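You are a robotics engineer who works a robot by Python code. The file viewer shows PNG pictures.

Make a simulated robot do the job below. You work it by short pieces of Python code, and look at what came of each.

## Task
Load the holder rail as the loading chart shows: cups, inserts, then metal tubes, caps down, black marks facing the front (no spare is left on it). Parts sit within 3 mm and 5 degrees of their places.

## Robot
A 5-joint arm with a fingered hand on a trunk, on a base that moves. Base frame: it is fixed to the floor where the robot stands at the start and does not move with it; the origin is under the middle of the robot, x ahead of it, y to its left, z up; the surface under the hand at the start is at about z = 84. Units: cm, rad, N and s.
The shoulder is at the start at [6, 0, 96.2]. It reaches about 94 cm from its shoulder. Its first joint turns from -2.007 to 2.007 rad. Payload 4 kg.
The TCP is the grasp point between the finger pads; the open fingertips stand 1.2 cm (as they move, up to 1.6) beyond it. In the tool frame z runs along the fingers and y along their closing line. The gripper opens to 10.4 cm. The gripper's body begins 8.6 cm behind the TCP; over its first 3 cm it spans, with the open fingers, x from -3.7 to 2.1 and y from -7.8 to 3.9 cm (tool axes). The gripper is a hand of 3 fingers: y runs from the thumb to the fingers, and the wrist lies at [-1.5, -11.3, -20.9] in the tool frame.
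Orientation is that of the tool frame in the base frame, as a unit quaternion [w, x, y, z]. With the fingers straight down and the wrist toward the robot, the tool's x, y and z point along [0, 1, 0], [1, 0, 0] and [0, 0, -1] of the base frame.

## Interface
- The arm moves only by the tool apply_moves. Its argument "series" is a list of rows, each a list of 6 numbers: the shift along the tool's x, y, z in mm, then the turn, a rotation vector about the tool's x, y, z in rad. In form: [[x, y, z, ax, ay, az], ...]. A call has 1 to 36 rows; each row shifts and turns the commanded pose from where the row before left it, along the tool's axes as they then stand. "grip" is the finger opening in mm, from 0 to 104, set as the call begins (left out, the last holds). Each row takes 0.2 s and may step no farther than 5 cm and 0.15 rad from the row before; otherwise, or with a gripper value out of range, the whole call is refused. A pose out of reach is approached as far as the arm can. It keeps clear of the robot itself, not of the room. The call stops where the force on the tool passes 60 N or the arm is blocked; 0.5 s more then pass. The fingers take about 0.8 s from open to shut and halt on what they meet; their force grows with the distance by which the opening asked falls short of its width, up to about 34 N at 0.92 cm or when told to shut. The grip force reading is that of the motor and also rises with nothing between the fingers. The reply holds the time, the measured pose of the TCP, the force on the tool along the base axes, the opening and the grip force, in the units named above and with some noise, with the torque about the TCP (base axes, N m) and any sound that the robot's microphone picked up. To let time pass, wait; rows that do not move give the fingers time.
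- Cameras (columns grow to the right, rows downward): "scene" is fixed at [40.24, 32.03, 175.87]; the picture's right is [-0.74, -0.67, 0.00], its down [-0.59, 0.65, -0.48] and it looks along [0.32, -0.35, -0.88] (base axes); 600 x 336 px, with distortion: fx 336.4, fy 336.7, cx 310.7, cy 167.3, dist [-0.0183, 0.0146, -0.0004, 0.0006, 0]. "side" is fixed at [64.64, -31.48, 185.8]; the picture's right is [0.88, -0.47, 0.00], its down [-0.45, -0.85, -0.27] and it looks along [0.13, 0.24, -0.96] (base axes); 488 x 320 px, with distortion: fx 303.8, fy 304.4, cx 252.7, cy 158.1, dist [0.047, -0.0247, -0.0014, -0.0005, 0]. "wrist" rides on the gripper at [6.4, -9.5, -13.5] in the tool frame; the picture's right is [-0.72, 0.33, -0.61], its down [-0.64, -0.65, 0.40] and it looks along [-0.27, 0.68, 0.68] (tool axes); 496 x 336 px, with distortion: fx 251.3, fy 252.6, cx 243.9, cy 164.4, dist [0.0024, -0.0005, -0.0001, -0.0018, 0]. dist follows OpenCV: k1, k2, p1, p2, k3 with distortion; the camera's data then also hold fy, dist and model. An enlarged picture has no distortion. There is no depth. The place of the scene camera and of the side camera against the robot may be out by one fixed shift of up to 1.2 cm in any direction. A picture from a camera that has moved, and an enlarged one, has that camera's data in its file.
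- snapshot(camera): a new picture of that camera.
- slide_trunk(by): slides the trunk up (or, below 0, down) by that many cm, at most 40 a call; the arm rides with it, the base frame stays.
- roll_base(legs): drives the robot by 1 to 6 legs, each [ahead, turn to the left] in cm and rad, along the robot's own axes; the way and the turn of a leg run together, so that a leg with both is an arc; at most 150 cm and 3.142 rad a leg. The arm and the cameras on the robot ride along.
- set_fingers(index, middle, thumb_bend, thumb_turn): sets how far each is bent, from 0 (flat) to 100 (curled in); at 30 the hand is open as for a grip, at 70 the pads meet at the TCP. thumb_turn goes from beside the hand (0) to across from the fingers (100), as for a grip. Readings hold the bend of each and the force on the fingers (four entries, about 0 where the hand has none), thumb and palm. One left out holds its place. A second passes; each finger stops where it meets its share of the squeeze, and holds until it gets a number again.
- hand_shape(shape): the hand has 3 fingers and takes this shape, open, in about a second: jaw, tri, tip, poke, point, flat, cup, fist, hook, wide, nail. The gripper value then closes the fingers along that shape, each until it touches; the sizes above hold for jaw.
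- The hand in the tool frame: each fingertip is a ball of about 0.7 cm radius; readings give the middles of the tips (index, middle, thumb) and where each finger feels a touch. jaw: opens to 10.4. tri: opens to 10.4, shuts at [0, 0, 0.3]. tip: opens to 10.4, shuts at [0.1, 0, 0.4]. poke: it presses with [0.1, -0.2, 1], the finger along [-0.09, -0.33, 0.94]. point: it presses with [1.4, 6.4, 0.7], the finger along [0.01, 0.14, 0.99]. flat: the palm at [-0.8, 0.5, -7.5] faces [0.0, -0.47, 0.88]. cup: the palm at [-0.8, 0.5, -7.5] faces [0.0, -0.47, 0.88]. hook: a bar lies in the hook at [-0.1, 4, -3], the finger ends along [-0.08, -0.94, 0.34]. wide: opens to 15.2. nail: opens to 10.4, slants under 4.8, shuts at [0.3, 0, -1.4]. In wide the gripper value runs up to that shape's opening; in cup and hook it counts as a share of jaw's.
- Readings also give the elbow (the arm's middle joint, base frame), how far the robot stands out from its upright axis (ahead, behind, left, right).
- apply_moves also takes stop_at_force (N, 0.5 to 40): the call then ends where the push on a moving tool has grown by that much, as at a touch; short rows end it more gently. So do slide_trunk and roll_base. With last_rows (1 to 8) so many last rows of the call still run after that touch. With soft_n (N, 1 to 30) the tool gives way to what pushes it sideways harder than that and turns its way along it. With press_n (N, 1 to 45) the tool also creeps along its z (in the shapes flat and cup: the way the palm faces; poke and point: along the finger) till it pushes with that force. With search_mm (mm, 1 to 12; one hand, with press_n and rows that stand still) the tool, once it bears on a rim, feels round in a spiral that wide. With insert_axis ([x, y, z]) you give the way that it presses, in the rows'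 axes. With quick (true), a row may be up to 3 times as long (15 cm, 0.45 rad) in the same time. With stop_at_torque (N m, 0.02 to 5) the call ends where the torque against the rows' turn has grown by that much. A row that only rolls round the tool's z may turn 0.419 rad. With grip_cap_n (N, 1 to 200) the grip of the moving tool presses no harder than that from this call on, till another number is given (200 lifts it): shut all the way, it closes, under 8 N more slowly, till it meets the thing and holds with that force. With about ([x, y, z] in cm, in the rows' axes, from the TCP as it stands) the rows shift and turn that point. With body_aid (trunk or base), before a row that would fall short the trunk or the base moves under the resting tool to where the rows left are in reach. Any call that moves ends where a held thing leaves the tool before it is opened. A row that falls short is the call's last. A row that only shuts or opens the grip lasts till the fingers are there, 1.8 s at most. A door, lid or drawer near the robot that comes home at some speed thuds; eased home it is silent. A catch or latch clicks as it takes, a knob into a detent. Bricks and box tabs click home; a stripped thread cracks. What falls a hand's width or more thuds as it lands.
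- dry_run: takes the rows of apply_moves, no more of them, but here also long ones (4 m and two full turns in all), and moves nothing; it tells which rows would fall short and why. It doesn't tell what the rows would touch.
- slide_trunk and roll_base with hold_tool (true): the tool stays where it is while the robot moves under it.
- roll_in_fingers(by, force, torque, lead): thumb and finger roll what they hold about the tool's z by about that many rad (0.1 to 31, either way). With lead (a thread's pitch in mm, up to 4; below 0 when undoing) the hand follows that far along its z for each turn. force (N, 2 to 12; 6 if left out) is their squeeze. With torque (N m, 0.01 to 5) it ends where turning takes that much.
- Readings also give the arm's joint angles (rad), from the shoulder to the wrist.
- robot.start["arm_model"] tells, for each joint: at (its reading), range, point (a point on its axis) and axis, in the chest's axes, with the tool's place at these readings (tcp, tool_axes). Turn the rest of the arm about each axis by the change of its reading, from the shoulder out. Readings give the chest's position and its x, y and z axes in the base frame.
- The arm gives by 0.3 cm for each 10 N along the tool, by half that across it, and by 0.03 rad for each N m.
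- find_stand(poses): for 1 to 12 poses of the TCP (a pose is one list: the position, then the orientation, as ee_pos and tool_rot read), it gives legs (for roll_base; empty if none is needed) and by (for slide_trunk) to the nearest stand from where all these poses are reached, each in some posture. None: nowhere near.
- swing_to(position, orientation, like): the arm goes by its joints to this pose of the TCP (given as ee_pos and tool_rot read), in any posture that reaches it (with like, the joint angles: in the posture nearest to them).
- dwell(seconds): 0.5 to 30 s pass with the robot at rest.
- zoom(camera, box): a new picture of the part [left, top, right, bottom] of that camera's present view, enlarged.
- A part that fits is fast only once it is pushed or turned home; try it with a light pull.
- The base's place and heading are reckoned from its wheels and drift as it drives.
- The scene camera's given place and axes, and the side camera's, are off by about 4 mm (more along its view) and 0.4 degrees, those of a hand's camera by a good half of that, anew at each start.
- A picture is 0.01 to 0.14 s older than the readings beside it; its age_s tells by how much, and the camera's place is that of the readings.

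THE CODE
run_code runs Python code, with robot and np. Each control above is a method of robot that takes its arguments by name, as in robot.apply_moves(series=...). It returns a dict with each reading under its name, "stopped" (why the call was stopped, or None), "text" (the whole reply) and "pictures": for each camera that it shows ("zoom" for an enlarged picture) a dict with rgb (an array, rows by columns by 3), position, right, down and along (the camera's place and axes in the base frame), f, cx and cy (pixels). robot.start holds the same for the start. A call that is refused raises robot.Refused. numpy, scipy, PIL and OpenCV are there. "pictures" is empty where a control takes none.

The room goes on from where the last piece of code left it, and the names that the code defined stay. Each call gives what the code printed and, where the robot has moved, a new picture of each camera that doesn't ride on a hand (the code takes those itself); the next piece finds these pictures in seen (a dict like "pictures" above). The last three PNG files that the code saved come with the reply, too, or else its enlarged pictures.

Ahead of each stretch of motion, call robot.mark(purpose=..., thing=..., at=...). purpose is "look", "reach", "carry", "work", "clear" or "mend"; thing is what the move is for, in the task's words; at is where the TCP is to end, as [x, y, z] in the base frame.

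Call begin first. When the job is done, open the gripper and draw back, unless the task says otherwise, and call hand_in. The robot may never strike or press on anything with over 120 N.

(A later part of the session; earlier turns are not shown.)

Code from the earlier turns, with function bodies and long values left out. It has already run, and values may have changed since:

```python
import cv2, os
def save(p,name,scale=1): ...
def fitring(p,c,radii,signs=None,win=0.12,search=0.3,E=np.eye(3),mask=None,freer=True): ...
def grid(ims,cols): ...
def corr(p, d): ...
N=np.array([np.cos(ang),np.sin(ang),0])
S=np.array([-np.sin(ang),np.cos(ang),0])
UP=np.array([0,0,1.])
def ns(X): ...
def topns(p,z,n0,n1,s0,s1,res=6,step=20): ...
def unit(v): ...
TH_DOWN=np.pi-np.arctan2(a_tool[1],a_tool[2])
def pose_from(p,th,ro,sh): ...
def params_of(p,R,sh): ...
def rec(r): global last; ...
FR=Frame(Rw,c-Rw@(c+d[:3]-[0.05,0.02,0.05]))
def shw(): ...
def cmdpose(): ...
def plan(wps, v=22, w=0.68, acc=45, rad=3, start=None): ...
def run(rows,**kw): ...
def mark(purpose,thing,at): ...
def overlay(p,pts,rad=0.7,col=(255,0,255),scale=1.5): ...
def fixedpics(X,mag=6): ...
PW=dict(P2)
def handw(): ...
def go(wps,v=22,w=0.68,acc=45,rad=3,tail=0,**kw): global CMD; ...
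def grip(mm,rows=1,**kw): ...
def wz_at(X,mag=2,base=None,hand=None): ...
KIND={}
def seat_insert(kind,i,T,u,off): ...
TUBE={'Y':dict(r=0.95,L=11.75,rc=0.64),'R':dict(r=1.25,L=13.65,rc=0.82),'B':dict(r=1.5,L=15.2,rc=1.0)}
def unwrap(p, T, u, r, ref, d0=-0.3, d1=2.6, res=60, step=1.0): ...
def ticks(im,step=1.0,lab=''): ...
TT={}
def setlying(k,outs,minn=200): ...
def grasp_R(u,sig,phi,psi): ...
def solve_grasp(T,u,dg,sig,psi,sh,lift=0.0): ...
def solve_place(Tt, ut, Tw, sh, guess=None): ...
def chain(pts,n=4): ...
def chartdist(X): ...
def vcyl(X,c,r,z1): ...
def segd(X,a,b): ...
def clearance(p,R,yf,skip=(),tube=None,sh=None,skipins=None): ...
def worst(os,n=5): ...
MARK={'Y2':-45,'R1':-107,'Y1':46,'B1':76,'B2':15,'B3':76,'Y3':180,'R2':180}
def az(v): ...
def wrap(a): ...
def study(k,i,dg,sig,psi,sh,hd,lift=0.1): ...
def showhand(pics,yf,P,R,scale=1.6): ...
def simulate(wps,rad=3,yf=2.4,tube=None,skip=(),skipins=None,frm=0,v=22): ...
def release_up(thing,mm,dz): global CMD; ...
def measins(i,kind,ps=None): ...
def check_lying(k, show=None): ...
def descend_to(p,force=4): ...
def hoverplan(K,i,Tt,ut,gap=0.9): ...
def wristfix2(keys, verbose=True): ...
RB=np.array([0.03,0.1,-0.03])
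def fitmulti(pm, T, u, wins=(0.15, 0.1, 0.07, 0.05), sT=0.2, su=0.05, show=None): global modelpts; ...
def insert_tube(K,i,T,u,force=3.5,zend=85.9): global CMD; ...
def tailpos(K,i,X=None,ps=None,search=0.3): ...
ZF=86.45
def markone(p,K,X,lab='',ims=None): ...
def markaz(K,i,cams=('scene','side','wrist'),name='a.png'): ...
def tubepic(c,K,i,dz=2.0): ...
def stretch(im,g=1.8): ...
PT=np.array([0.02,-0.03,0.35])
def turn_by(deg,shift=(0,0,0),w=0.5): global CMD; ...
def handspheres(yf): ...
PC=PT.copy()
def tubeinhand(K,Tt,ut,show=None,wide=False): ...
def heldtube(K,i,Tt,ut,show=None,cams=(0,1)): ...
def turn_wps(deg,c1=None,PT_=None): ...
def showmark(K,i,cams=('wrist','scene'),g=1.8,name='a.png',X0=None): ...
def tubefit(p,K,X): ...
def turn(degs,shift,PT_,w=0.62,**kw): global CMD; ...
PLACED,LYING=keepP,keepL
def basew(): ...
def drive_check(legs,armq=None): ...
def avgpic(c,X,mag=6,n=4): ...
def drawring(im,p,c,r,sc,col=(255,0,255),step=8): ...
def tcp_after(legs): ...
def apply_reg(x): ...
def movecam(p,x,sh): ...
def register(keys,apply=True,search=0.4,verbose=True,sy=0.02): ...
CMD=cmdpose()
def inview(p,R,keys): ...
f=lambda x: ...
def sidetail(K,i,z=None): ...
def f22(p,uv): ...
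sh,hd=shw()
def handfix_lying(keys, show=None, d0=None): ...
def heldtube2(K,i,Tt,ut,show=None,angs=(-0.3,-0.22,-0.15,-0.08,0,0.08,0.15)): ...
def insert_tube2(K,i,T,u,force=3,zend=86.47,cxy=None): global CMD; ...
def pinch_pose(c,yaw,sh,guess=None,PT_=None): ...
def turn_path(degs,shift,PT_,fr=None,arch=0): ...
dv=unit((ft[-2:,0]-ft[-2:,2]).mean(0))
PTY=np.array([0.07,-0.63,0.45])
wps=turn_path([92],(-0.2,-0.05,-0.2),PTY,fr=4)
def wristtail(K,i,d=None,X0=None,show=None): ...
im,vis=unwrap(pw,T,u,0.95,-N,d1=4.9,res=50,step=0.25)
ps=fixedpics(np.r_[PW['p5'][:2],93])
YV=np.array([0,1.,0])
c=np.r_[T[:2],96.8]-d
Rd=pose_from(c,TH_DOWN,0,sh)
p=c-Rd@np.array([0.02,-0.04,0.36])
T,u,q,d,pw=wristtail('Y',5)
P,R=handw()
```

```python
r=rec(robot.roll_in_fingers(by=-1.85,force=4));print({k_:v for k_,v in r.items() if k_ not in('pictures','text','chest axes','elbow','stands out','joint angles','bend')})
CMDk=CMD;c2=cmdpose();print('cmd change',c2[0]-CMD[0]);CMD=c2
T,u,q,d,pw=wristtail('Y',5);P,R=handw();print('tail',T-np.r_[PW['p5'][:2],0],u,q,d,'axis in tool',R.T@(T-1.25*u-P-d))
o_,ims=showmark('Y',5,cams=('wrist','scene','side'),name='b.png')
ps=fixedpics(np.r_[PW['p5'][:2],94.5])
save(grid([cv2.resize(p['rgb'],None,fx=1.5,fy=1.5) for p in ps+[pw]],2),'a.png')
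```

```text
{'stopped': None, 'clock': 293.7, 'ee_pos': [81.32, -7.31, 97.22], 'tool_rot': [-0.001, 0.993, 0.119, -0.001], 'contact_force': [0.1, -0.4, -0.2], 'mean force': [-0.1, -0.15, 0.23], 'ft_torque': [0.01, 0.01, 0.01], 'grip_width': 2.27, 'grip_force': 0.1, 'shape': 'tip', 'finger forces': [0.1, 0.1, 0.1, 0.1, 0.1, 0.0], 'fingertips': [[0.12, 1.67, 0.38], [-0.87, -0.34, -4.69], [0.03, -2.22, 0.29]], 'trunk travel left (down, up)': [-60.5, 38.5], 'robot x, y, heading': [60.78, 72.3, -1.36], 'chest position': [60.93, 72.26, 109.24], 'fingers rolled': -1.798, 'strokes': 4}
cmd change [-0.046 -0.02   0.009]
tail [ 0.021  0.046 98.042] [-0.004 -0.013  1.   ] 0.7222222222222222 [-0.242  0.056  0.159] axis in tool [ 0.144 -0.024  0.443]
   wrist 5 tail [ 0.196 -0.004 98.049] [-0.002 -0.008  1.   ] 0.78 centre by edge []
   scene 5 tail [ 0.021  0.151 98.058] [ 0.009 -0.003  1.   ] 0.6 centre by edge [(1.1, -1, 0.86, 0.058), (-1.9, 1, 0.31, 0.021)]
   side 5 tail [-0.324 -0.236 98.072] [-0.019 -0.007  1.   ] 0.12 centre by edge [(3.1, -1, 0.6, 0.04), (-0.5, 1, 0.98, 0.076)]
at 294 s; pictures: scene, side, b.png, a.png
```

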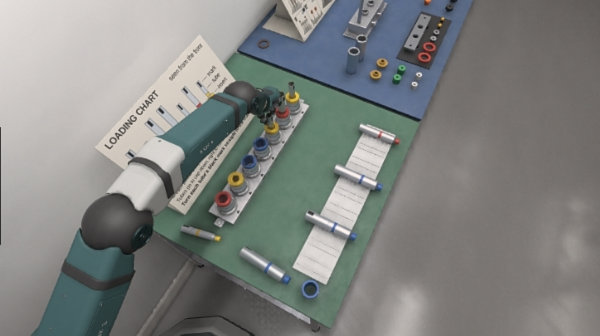

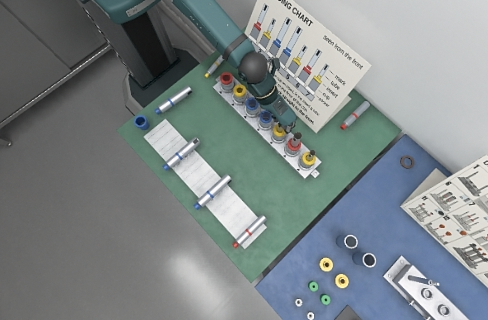

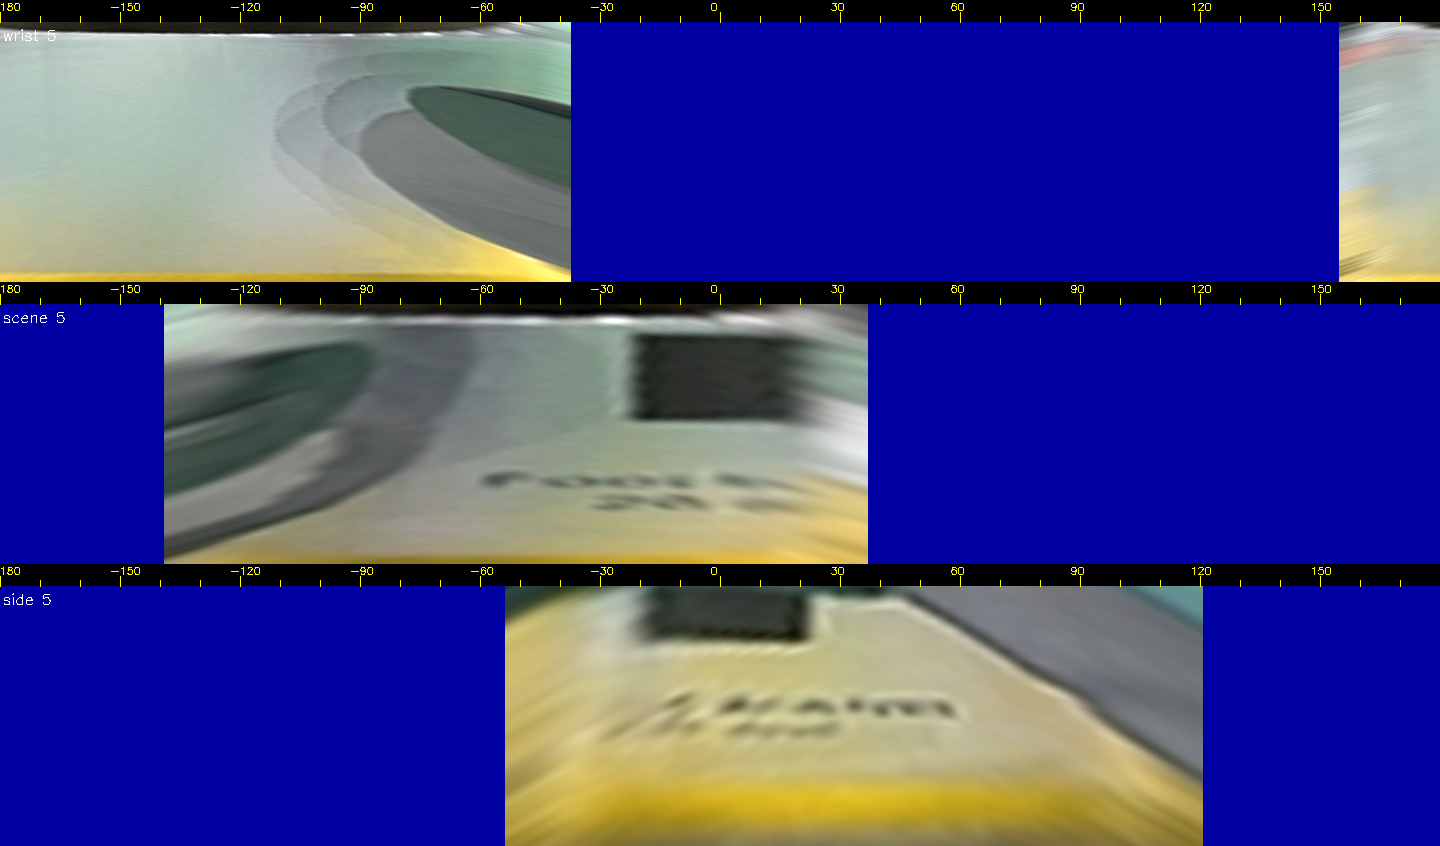

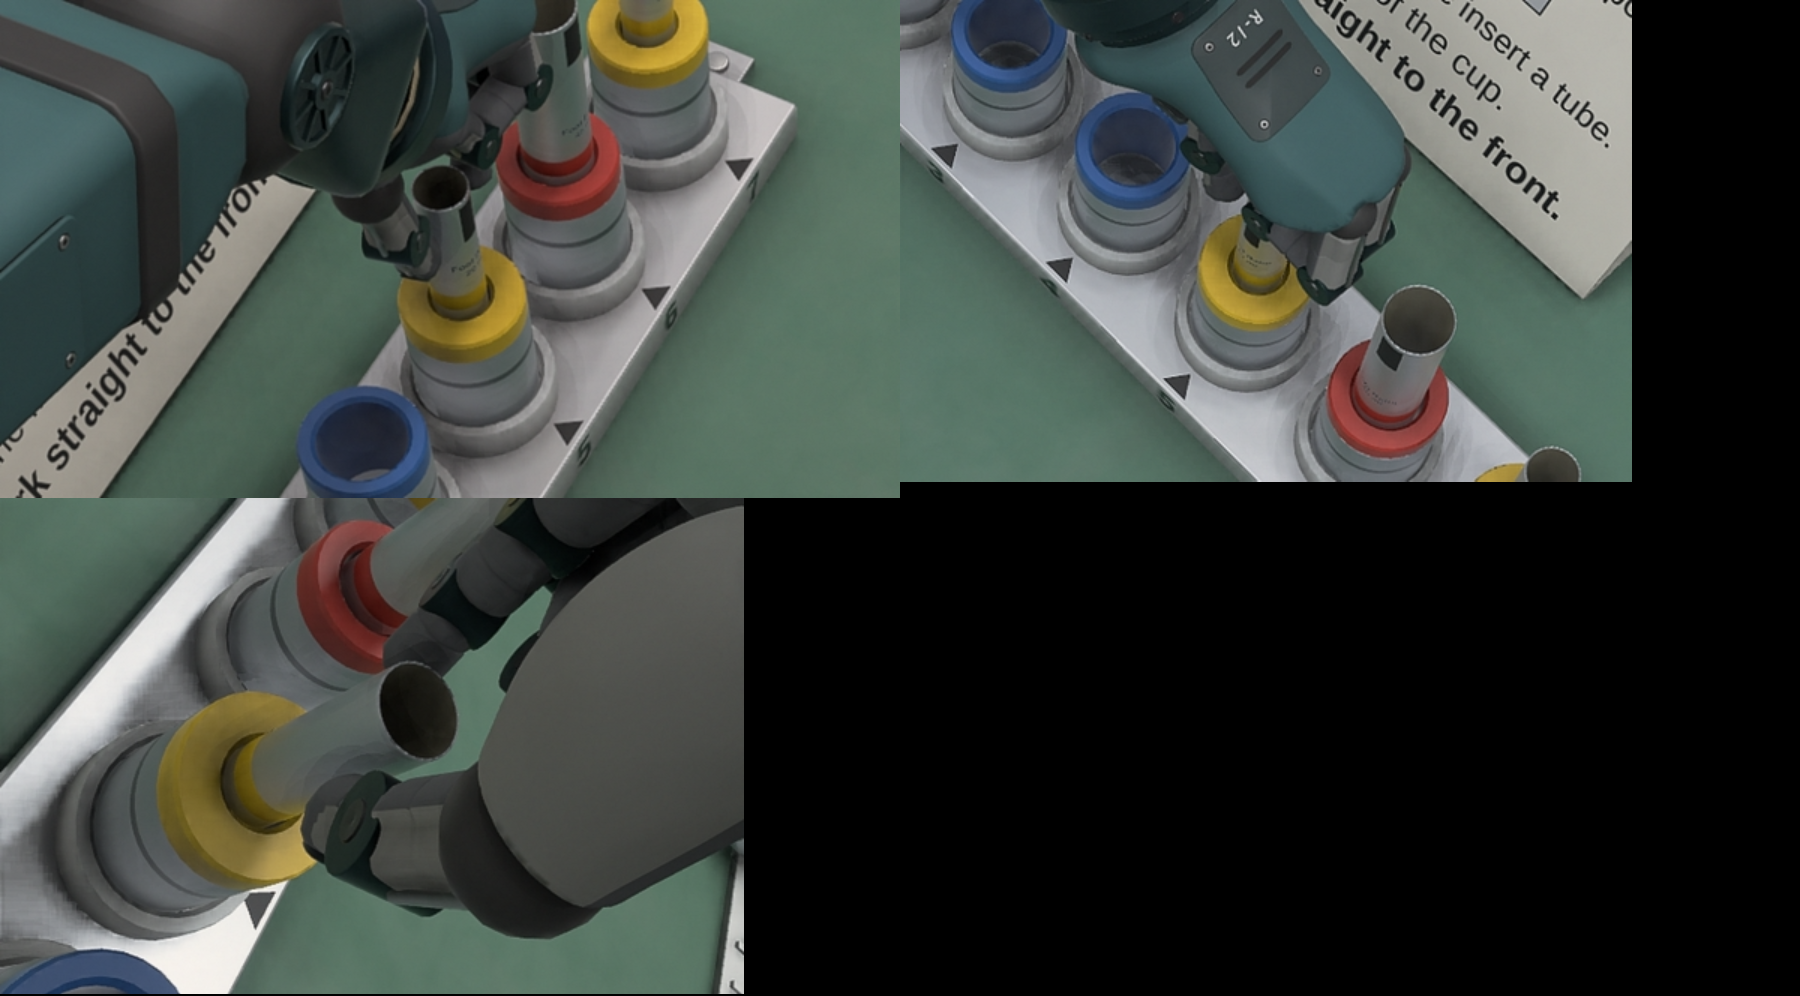

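```python
PLACED[5]='Y'
sh,hd=shw()
for dg,psi in((4.2,-7),(2.6,-18)):
    G,Pl=study('B2',4,dg,1,psi,sh,hd,-0.05)
    print('  self',round(clearance(G['p'],G['R'],2.2,sh=sh)['B2'],2),'tips',[ns(G['p']+G['R']@np.array([0.05,y,0.36])) for y in(2.8,-2.8)])
    g=(Pl['th'],Pl['ro']);H_=handspheres(2.1)
    for ya in(-138,-125,-110,-100):
        o=pinch_pose(np.r_[PW['p4'][:2],ZF+15.2-dg],ya,sh,g,PT);g=o[1:];R=pose_from(*o,sh);X=o[0]+H_[:,:3]@R.T;dd=vcyl(X,PW['p4'],1.5,101.65)-H_[:,3]
        print('     ',ya,np.round(g,2),'own tube',dd[np.r_[3:39,42:len(dd)]].min().round(2),int(np.r_[3:39,42:len(dd)][dd[np.r_[3:39,42:len(dd)]].argmin()]),worst([clearance(o[0],R,2.1,sh=sh)],3))
print(np.round(H_,2)[::4])
ps=[avgpic(c,TT['B2']['T']-3*TT['B2']['u'],6,2) for c in('scene','side')]
save(grid([topns(p,84.68,56,66,-16,-4,res=50,step=2) for p in ps],2),'a.png')
ims=[]
for p in ps:
    im,vis=unwrap(p,TT['B2']['T'],TT['B2']['u'],1.5,UP,d1=3,res=40,step=0.25);ims.append(ticks(im,0.25,'B2'))
save(grid(ims,1),'b.png')
```

```text
B2 -> 4 phi 18.5 pick (array([ 0.366,  0.69 ,  1.88 , -0.254, -0.442]), np.float64(47.0)) place (array([ 0.01 ,  0.736,  1.893, -0.803,  1.372]), np.float64(46.6)) turn needed 29.0
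   pick {'table': 0.9, 'B1': 8.96, 'b3': 10.83, 'B3': 11.09} place {'tube5': 3.43, 'ins4': 4.56, 'ins1': 4.85, 'ins2': 4.89, 'ins3': 4.98}
  self -0.12 tips [array([ 60.687, -12.605,  86.326]), array([60.689, -7.046, 85.644])]
      -138 [2.02 1.2 ] own tube -0.23 26 {'tube5': 3.55, 'ins4': 4.56, 'ins3': 5.33}
      -125 [2.31 0.81] own tube -0.23 26 {'tube5': 3.01, 'ins4': 4.58, 'ins3': 5.24}
      -110 [2.44 0.47] own tube -0.23 26 {'tube5': 2.12, 'ins4': 4.59, 'ins5': 5.09}
      -100 [2.48 0.25] own tube -0.62 15 {'tube5': 1.78, 'ins4': 4.59, 'ins5': 5.04}
B2 -> 4 phi 20.2 pick (array([ 0.345,  0.701,  2.011, -0.586, -0.396]), np.float64(43.5)) place (array([ 0.01 ,  0.686,  1.898, -0.734,  1.353]), np.float64(46.5)) turn needed 18.0
   pick {'table': 0.36, 'B1': 5.82, 'ins1': 9.5, 'b3': 10.36} place {'tube5': 3.55, 'ins4': 6.16, 'ins3': 6.58, 'ins5': 6.85, 'ins2': 6.86}
  self -0.11 tips [array([ 62.286, -12.492,  86.856]), array([62.288, -7.166, 85.125])]
      -138 [2.02 1.2 ] own tube -0.23 26 {'tube5': 3.67, 'ins4': 6.16, 'ins3': 6.82}
      -125 [2.31 0.81] own tube -0.23 26 {'tube5': 3.28, 'ins4': 6.18, 'ins3': 6.7}
      -110 [2.44 0.47] own tube -0.23 26 {'tube5': 2.85, 'ins4': 6.19, 'ins5': 6.59}
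      -100 [2.48 0.25] own tube -0.23 26 {'tube5': 2.65, 'ins4': 6.19, 'ins5': 6.54}
[[  0.07   2.1    0.4    0.72]
 [  0.35   3.05  -1.3    0.95]
 [  0.8    4.18  -4.     1.05]
 [  1.2    2.6   -8.6    1.25]
 [ -0.98   0.82  -3.85   0.89]
 [ -1.23   2.62  -4.12   1.02]
 [ -1.45   2.72  -7.52   1.2 ]
 [  0.    -2.45  -0.5    0.92]
 [  0.    -3.48  -2.95   1.23]
 [ -0.1   -4.78  -6.3    1.8 ]
 [ -0.85  -0.12 -10.2    2.98]
 [ -1.12  -4.4  -12.82   3.5 ]
 [ -1.5   -8.15 -16.7    4.7 ]
 [  6.4   -9.6  -14.     2.2 ]
 [  2.    -9.   -17.     1.2 ]]
at 294 s; pictures: a.png, b.png
```

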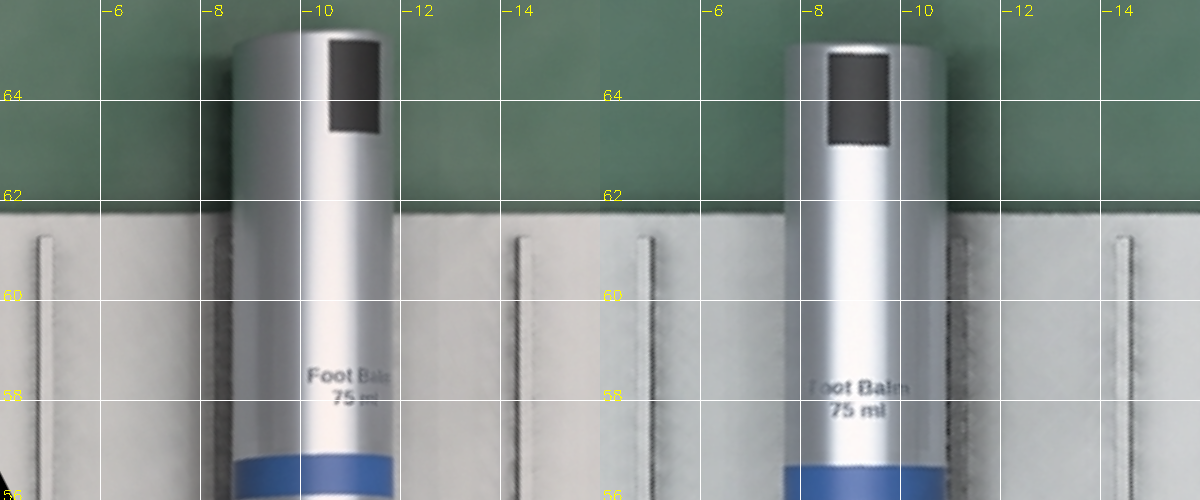

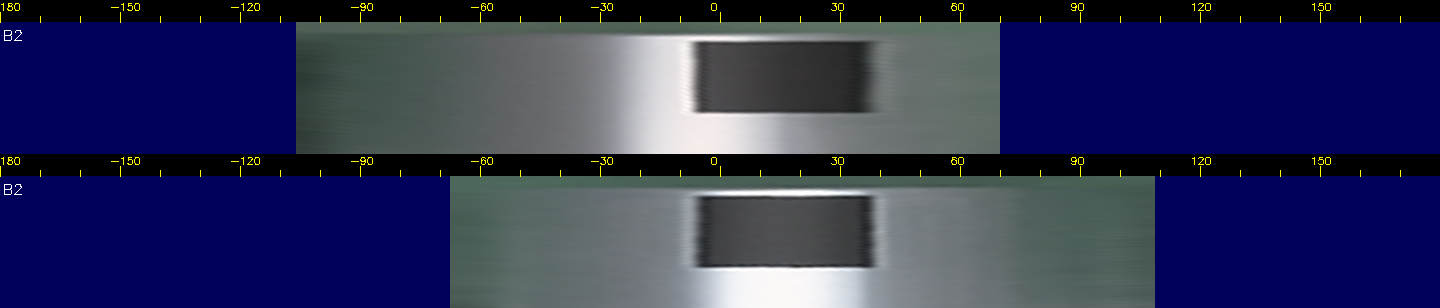

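```python
MARK['B2']=16;k='B2';dg=3.9
sh,hd=shw();P,R=handw();th0,ro0,_=params_of(P,R,sh)
G=solve_grasp(TT[k]['T'],TT[k]['u'],dg,1,np.radians(-10),sh,-0.05)
dpre=np.array([-0.33,0.08,-0.1])
mark('clear','yellow tube in pocket 5',P+4*UP)
rows,poses=plan([(P+2.6*UP,th0,ro0)],v=14,start=CMD);r=run([[0]*6]+rows,grip=28);CMD=poses[-1]
o_,ims=showmark('Y',5,cams=('scene',),name=None)
wps=[(P+5.5*UP-2*N+1.5*S,th0,ro0),(G['p']-dpre+8*UP,G['th'],G['ro']),(G['p']-dpre+2.4*UP,G['th'],G['ro'])]
rows=simulate(wps,rad=[2.5,4.5],yf=2.8)
mark('reach','blue tube',G['p'])
r=go(wps,rad=[2.5,4.5],grip=41)
sv=[];d=handfix_lying(['B2'],sv,d0=dpre);print('hand shift',d,'meas-cmd',FR.w(last['ee_pos'])-handw()[0]-RB)
P,R=handw();tp=np.array([P+d+R@np.array(t) for t in last['fingertips']])[[0,2]]
ps=fixedpics(P-1.5*UP)
save(grid([overlay(p,tp,rad=0.7,scale=1.5) for p in ps]+sv,2),'a.png')
for K,i in(('Y',5),('R',6)):
    print(i,tailpos(K,i)[0]-np.r_[PW['p%d'%i][:2],0]);showmark(K,i,cams=('scene','side'),name=None);measins(i,KIND['i%d'%i])
```

```text
t 295.1 world [90.877 -4.3   99.616] F [-0.2, 0.1, 0.6] T [0.02, -0.02, 0.02] w 2.75 gf 0.1 ff [0.0, 0.0, 0.0, 0.0, 0.1, 0.0] stop None chestz 109.24
   > joints allow a turn about the tool's z of: [0.0, 0.0]
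   scene 5 tail [ 0.023  0.201 98.037] [0.005 0.006 1.   ] 0.4 centre by edge [(3.7, -1, 0.84, 0.056), (-145.5, 1, 0.29, 0.019)]
rows 12 max step 31.9 0.058 {'B2': 0.97, 'tube6': 0.98, 'tube5': 1.51, 'table': 3.27, 'ins5': 6.73, 'ins6': 6.88}
t 298.0 world [61.53   6.863 88.836] F [0.1, 0.8, 0.0] T [0.01, 0.04, -0.02] w 4.11 gf 0.0 ff [0.0, 0.0, 0.0, 0.0, 0.0, 0.0] stop None chestz 109.25
   > joints allow a turn about the tool's z of: [0.0, 0.0]
   B2 [ 0.274  0.072 -0.217] along view 0.04 [113]
hand shift [-0.603 -0.007  0.096] meas-cmd [-0.297  0.113  0.029]
5 [ 0.053  0.115 97.956]
   scene 5 tail [ 0.03   0.16  98.057] [ 0.009 -0.003  1.   ] 0.65 centre by edge [(1.8, -1, 0.85, 0.057), (-0.8, 1, 0.29, 0.018)]
   side 5 tail [ 0.038  0.115 98.062] [0.006 0.005 1.   ] 0.81 centre by edge [(0.7, -1, 0.58, 0.034), (-1.5, 1, 0.98, 0.078)]
insert 5 y [array([-0.003,  0.095]), array([0.005, 0.078])]
6 [-0.029 -0.015 99.994]
   scene 6 tail [ -0.068   0.038 100.109] [0.002 0.    1.   ] 0.6 centre by edge [(1.2, -1, 0.82, 0.069), (-4.7, 1, 0.29, 0.017)]
   side 6 tail [ -0.057  -0.03  100.123] [0.001 0.002 1.   ] 0.92 centre by edge [(0.5, -1, 0.7, 0.064), (-1.4, 1, 1.0, 0.112)]
insert 6 r [array([ 0.031, -0.027]), array([ 0.039, -0.061])]
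at 298 s; pictures: scene, side, a.png
```

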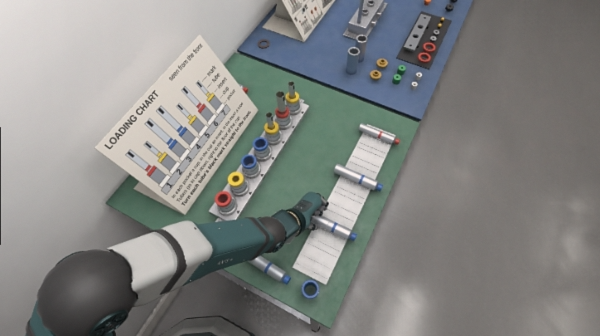

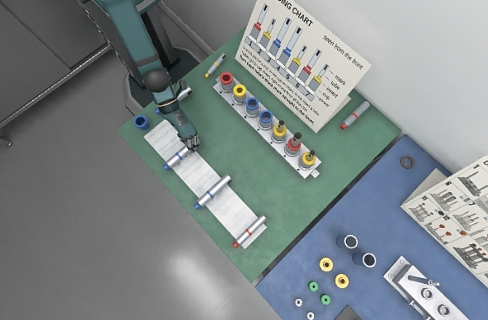

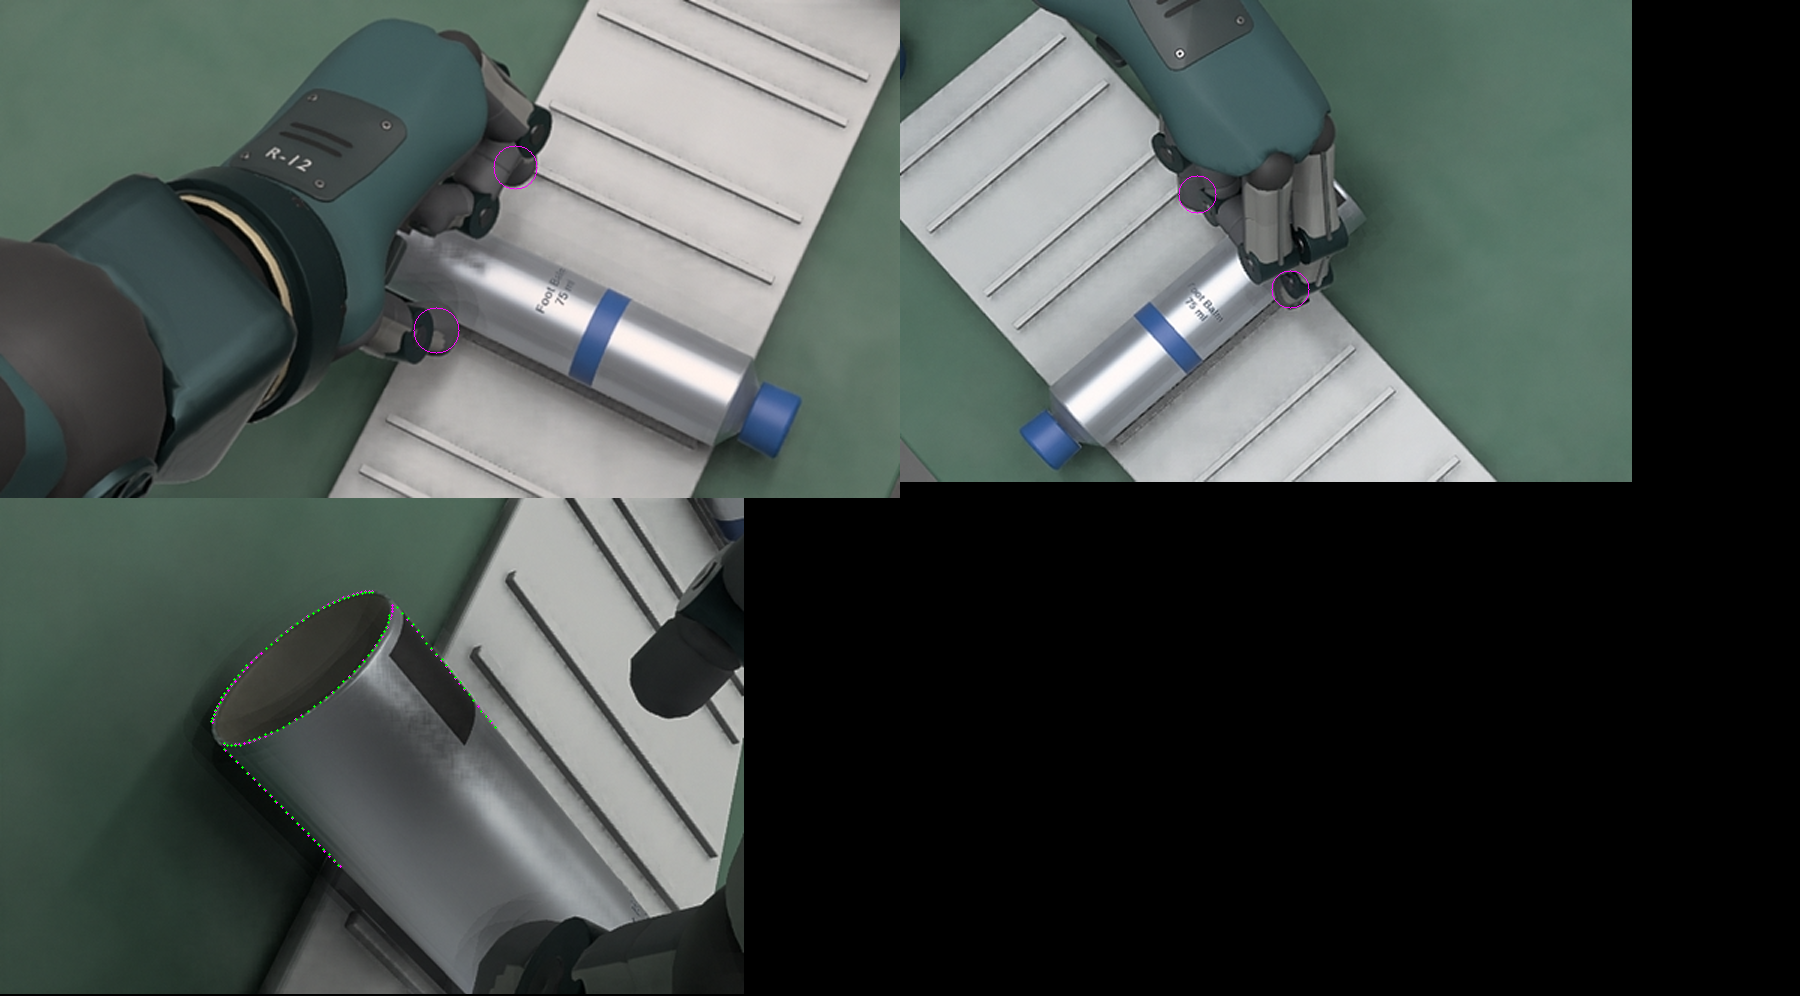

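```python
def axis_in_tool(k,d0,show=None):
    d2=handfix_lying([k],show,d0=d0);P,R=handw();Tt=R.T@(TT[k]['T']-P-d2);ut=R.T@TT[k]['u']
    c=Tt+ut*((PC-Tt)@ut);n=np.cross(ut,[0,1,0]);print('shift',d2,'axis point in tool',c,'off across (+ = tube beyond the tips)',round((c-PC)@n,3),'y',round(c[1],2),'dg',round((Tt-c)@ut,2));return d2,Tt,ut
r=descend_to(G['p']-d*np.array([0.8,1,1]),force=2.5)
sv=[];d2,Tt0,ut0=axis_in_tool(k,d,sv);save(grid(sv,1),'a.png')
```

```text
t 299.6 world [61.89   6.739 86.276] F [0.6, 0.5, 0.0] T [-0.01, 0.0, -0.01] w 4.13 gf 0.1 ff [0.0, 0.1, 0.1, 0.0, 0.0, 0.0] stop None chestz 109.25
   > joints allow a turn about the tool's z of: [0.0, 0.0]
   B2 [-0.217 -0.132 -0.069] along view 0.188 [101]
shift [-0.413  0.035  0.099] axis point in tool [ 0.006 -0.001  0.31 ] off across (+ = tube beyond the tips) -0.042 y -0.0 dg 3.82
at 300 s; pictures: scene, side, a.png
```

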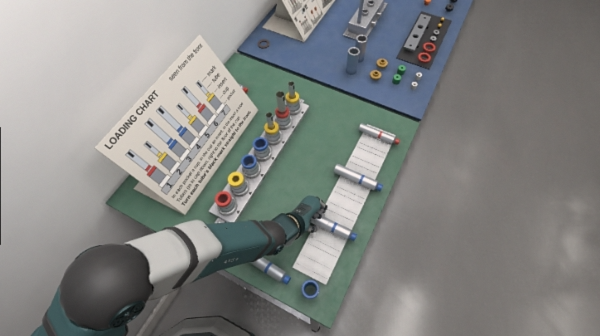

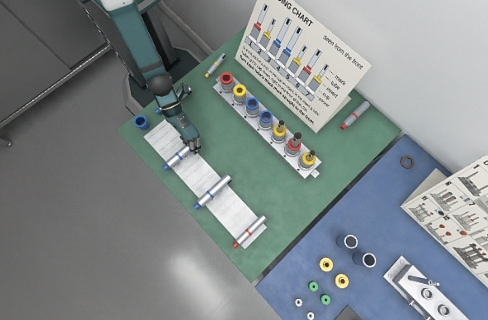

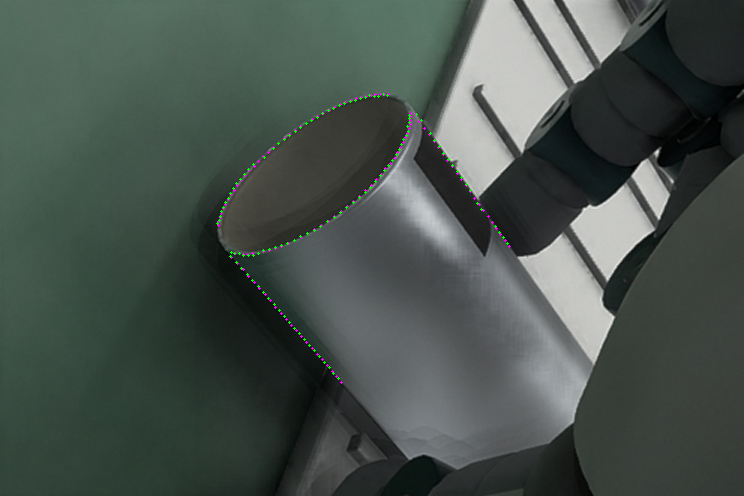

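```python
r=grip(0,rows=1,grip_cap_n=6);print(last['fingertips'])
def pinchinfo(K,Tt,ut):
    f=np.array(last['fingertips'])[[0,2]];m=f.mean(0);c=Tt+ut*((m-Tt)@ut);n=np.cross(ut,[0,1,0])
    print('Tt',Tt,'ut',ut,'axis pt',c,'off across',round((c-m)@n,3),'ball line',unit(f[0]-f[1]),'dg',round((Tt-c)@ut,2));return c
sv=[];Tt,ut,n_=tubeinhand('B',Tt0,ut0,show=sv);print(n_);cB=pinchinfo('B',Tt,ut)
save(grid(sv,1),'a.png')
```

```text
t 300.9 world [61.889  6.749 86.296] F [0.5, -0.6, 0.2] T [0.01, -0.01, -0.01] w 2.6 gf 5.7 ff [4.9, 0.1, 0.1, 0.0, 5.0, 0.0] stop None chestz 109.24
   > mean force: [0.21, -0.16, 0.11]
   > touch: [[-0.01, 1.37, 0.3], -, [0.04, -1.59, 0.38]]
   > joints allow a turn about the tool's z of: [0.0, 0.0]
[[0.03, 1.82, 0.42], [-0.88, -0.32, -5.16], [0.07, -2.12, 0.29]]
[240]
Tt [ 3.656  0.022 -1.025] ut [ 0.949  0.014 -0.314] axis pt [-0.007 -0.032  0.188] off across -0.177 ball line [-0.01   0.999  0.033] dg 3.86
at 301 s; pictures: scene, side, a.png
```

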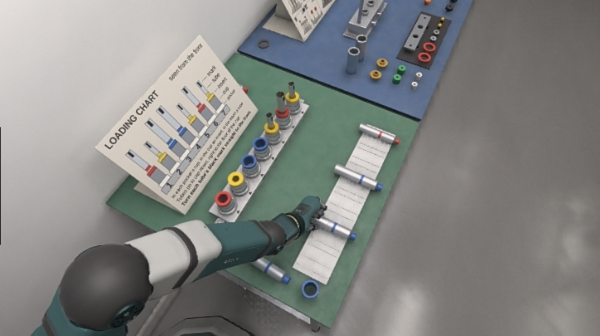

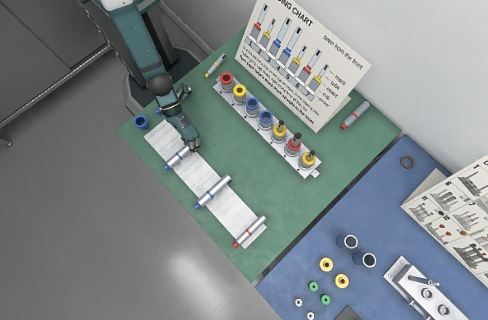

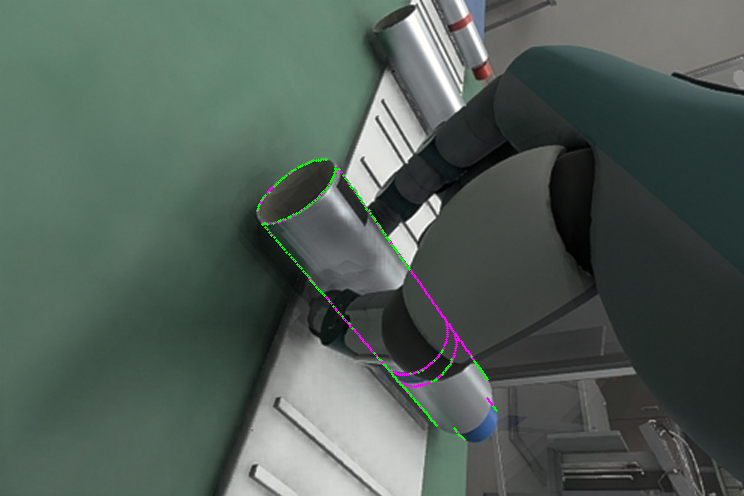

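```python
H=hoverplan('B',4,Tt,ut,gap=1.1);P,R=handw();th0,ro0,_=params_of(P,R,sh);H['p']=H['p']-np.array([-0.2,-0.05,-0.1])
wps=[(P+9*UP,th0,ro0),(0.45*P+0.55*H['p']+np.r_[0,0,10.5]-2*N,0.3*th0+0.7*H['th'],0.3*ro0+0.7*H['ro']),(H['p']+1.5*UP,H['th'],H['ro']),(H['p'],H['th'],H['ro'])]
rows=simulate(wps,rad=[6,10,1.4],yf=2.0,tube=(Tt,ut,'B'),skip=('B2',),frm=2)
mark('carry','blue tube',H['p']-6.7*UP)
r=go(wps,rad=[6,10,1.4],v=20)
LYING.remove('B2');print(last['fingertips'])
sv=[];T,u,d=heldtube2('B',4,Tt,ut,show=sv,angs=(-0.08,0,0.08,0.16,0.24,0.32))
save(grid(sv,2),'a.png')
```

```text
rows 18 max step 39.6 0.133 {'held-ins4': 0.38, 'held-ins3': 3.16, 'held-ins5': 3.29, 'held-tube5': 4.1, 'held-table': 5.78, 'table': 6.02}
t 305.0 world [ 89.024   2.435 104.656] F [0.6, 0.0, 0.1] T [-0.01, 0.0, -0.03] w 2.48 gf 6.0 ff [5.0, 0.1, 0.0, 0.0, 5.0, 0.0] stop None chestz 109.24
   > touch: [[0.0, 1.42, 0.39], -, [0.16, -1.61, 0.36]]
   > joints allow a turn about the tool's z of: [0.0, 0.0]
[[0.03, 1.82, 0.42], [-0.79, -0.18, -5.83], [0.07, -2.12, 0.29]]
   ring i4 [0.01  0.063 0.029] [162]
   ring i5 [0.261 0.101 0.081] [37]
   ring i6 [ 0.104  0.023 -0.148] [51]
   tail tri [ 89.078   2.287 108.471] 0.0
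    -0.08 [ 89.077   2.284 108.496] [ 0.067 -0.036  0.997] [114, 167, 193]
    0 [ 89.093   2.213 108.436] [-0.009 -0.001  1.   ] [183, 213, 194]
    0.08 [ 89.025   2.273 108.546] [-0.04   0.022  0.999] [242, 190, 278]
    0.16 [ 89.022   2.305 108.383] [-0.129  0.079  0.989] [164, 234, 127]
    0.24 [ 89.125   2.244 108.665] [-0.171  0.108  0.979] [150, 223, 109]
    0.32 [ 89.056   2.298 108.515] [-0.259  0.167  0.951] [114, 198, 124]
  camshift [-0.032 -0.058  0.004] 1 all [ 89.022   2.268 108.543] [-0.04   0.022  0.999] [243, 197, 284] cap off [ 0.661 -0.287  1.279] ut [ 0.934  0.02  -0.357]
at 305 s; pictures: scene, side, a.png
```

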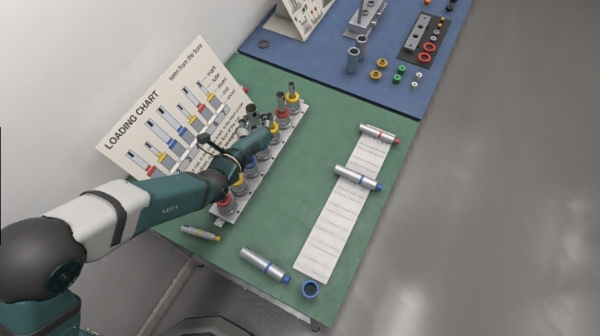

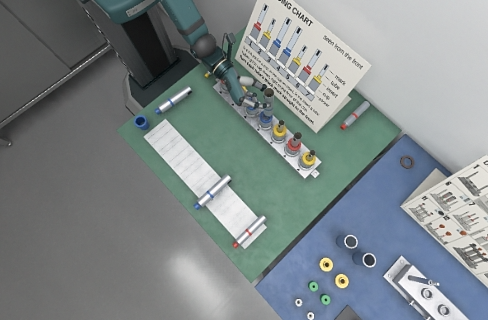

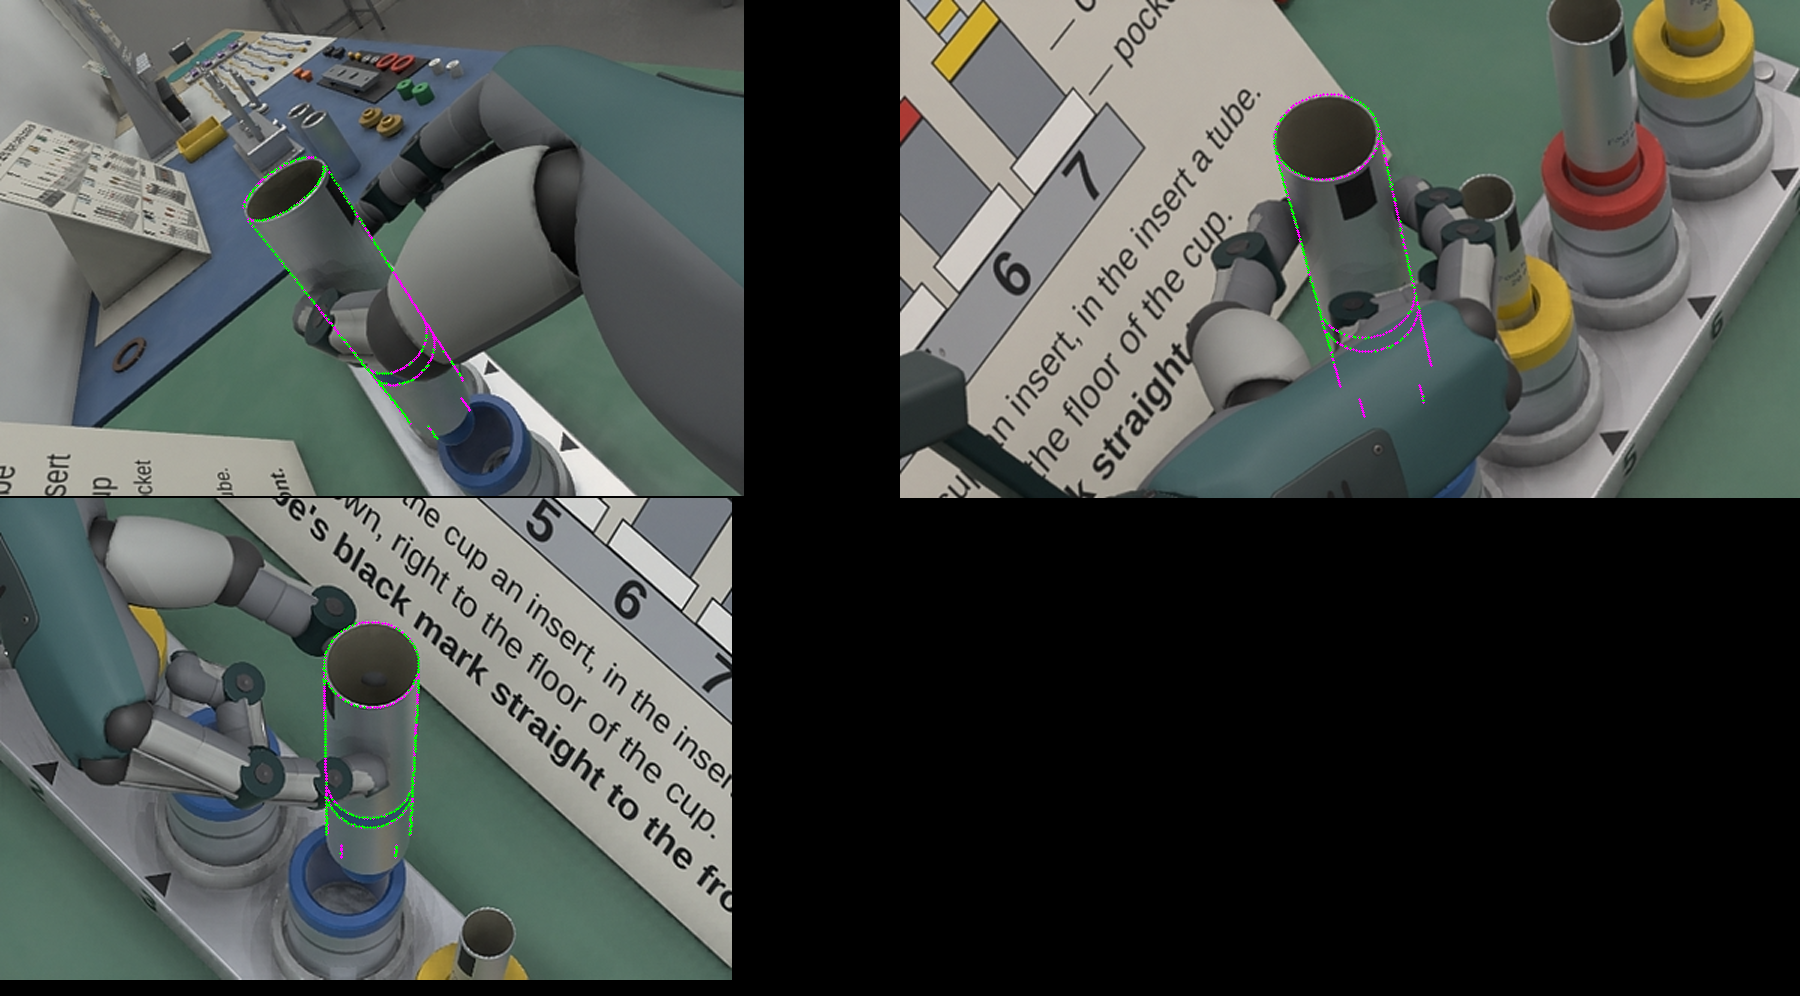

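```python
P,R=handw();pinchinfo('B',R.T@(T-P-d),R.T@u)
Tt,ut=insert_tube2('B',4,T,u)
print(tailpos('B',4,search=0.5)[0]-np.r_[PW['p4'][:2],0],last['fingertips'])
o_,ims=showmark('B',4,cams=('wrist','scene','side'),name=None);save(grid([im[:200] for im in ims],1),'b.png')
ps=fixedpics(np.r_[PW['p4'][:2],96]);pw=wz_at(np.r_[PW['p4'][:2],97],1.6)
save(grid([cv2.resize(p['rgb'],None,fx=1.5,fy=1.5) for p in ps+[pw]],2),'a.png')
```

```text
Tt [ 3.671  0.052 -1.163] ut [ 0.934  0.02  -0.357] axis pt [ 0.003 -0.026  0.24 ] off across -0.124 ball line [-0.01   0.999  0.033] dg 3.93
{'tube5': 3.46, 'ins4': 4.77, 'ins3': 5.26, 'ins2': 5.61}
t 308.6 world [88.769  2.347 97.986] F [0.4, 0.1, -0.4] T [-0.01, -0.02, 0.01] w 2.48 gf 5.8 ff [5.1, 0.1, 0.1, 0.0, 5.1, 0.0] stop None chestz 109.24
   > touch: [[0.02, 1.4, 0.34], -, [0.05, -1.64, 0.28]]
   > joints allow a turn about the tool's z of: [0.0, 0.0]
cap end z about 86.47 y az -140.52583780194857
[ -0.019  -0.02  101.796] [[0.03, 1.82, 0.42], [-0.79, -0.18, -5.83], [0.07, -2.12, 0.29]]
   wrist 4 tail [ -0.027  -0.206 101.671] [ 0.003 -0.005  1.   ] 0.52 centre by edge [(-25.7, -1, 0.66, 0.156), (-67.6, 1, 0.63, 0.009)]
   scene 4 tail [  0.089  -0.076 101.674] [ 0.014 -0.009  1.   ] 0.82 centre by edge [(-27.4, -1, 1.0, 0.106), (-28.5, 1, 0.75, 0.086)]
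   side 4 tail [  0.015   0.046 101.672] [0.002 0.001 1.   ] 0.92 centre by edge [(7.6, -1, 0.56, 0.021), (-29.3, 1, 0.66, 0.074)]
at 309 s; pictures: scene, side, b.png, a.png
```

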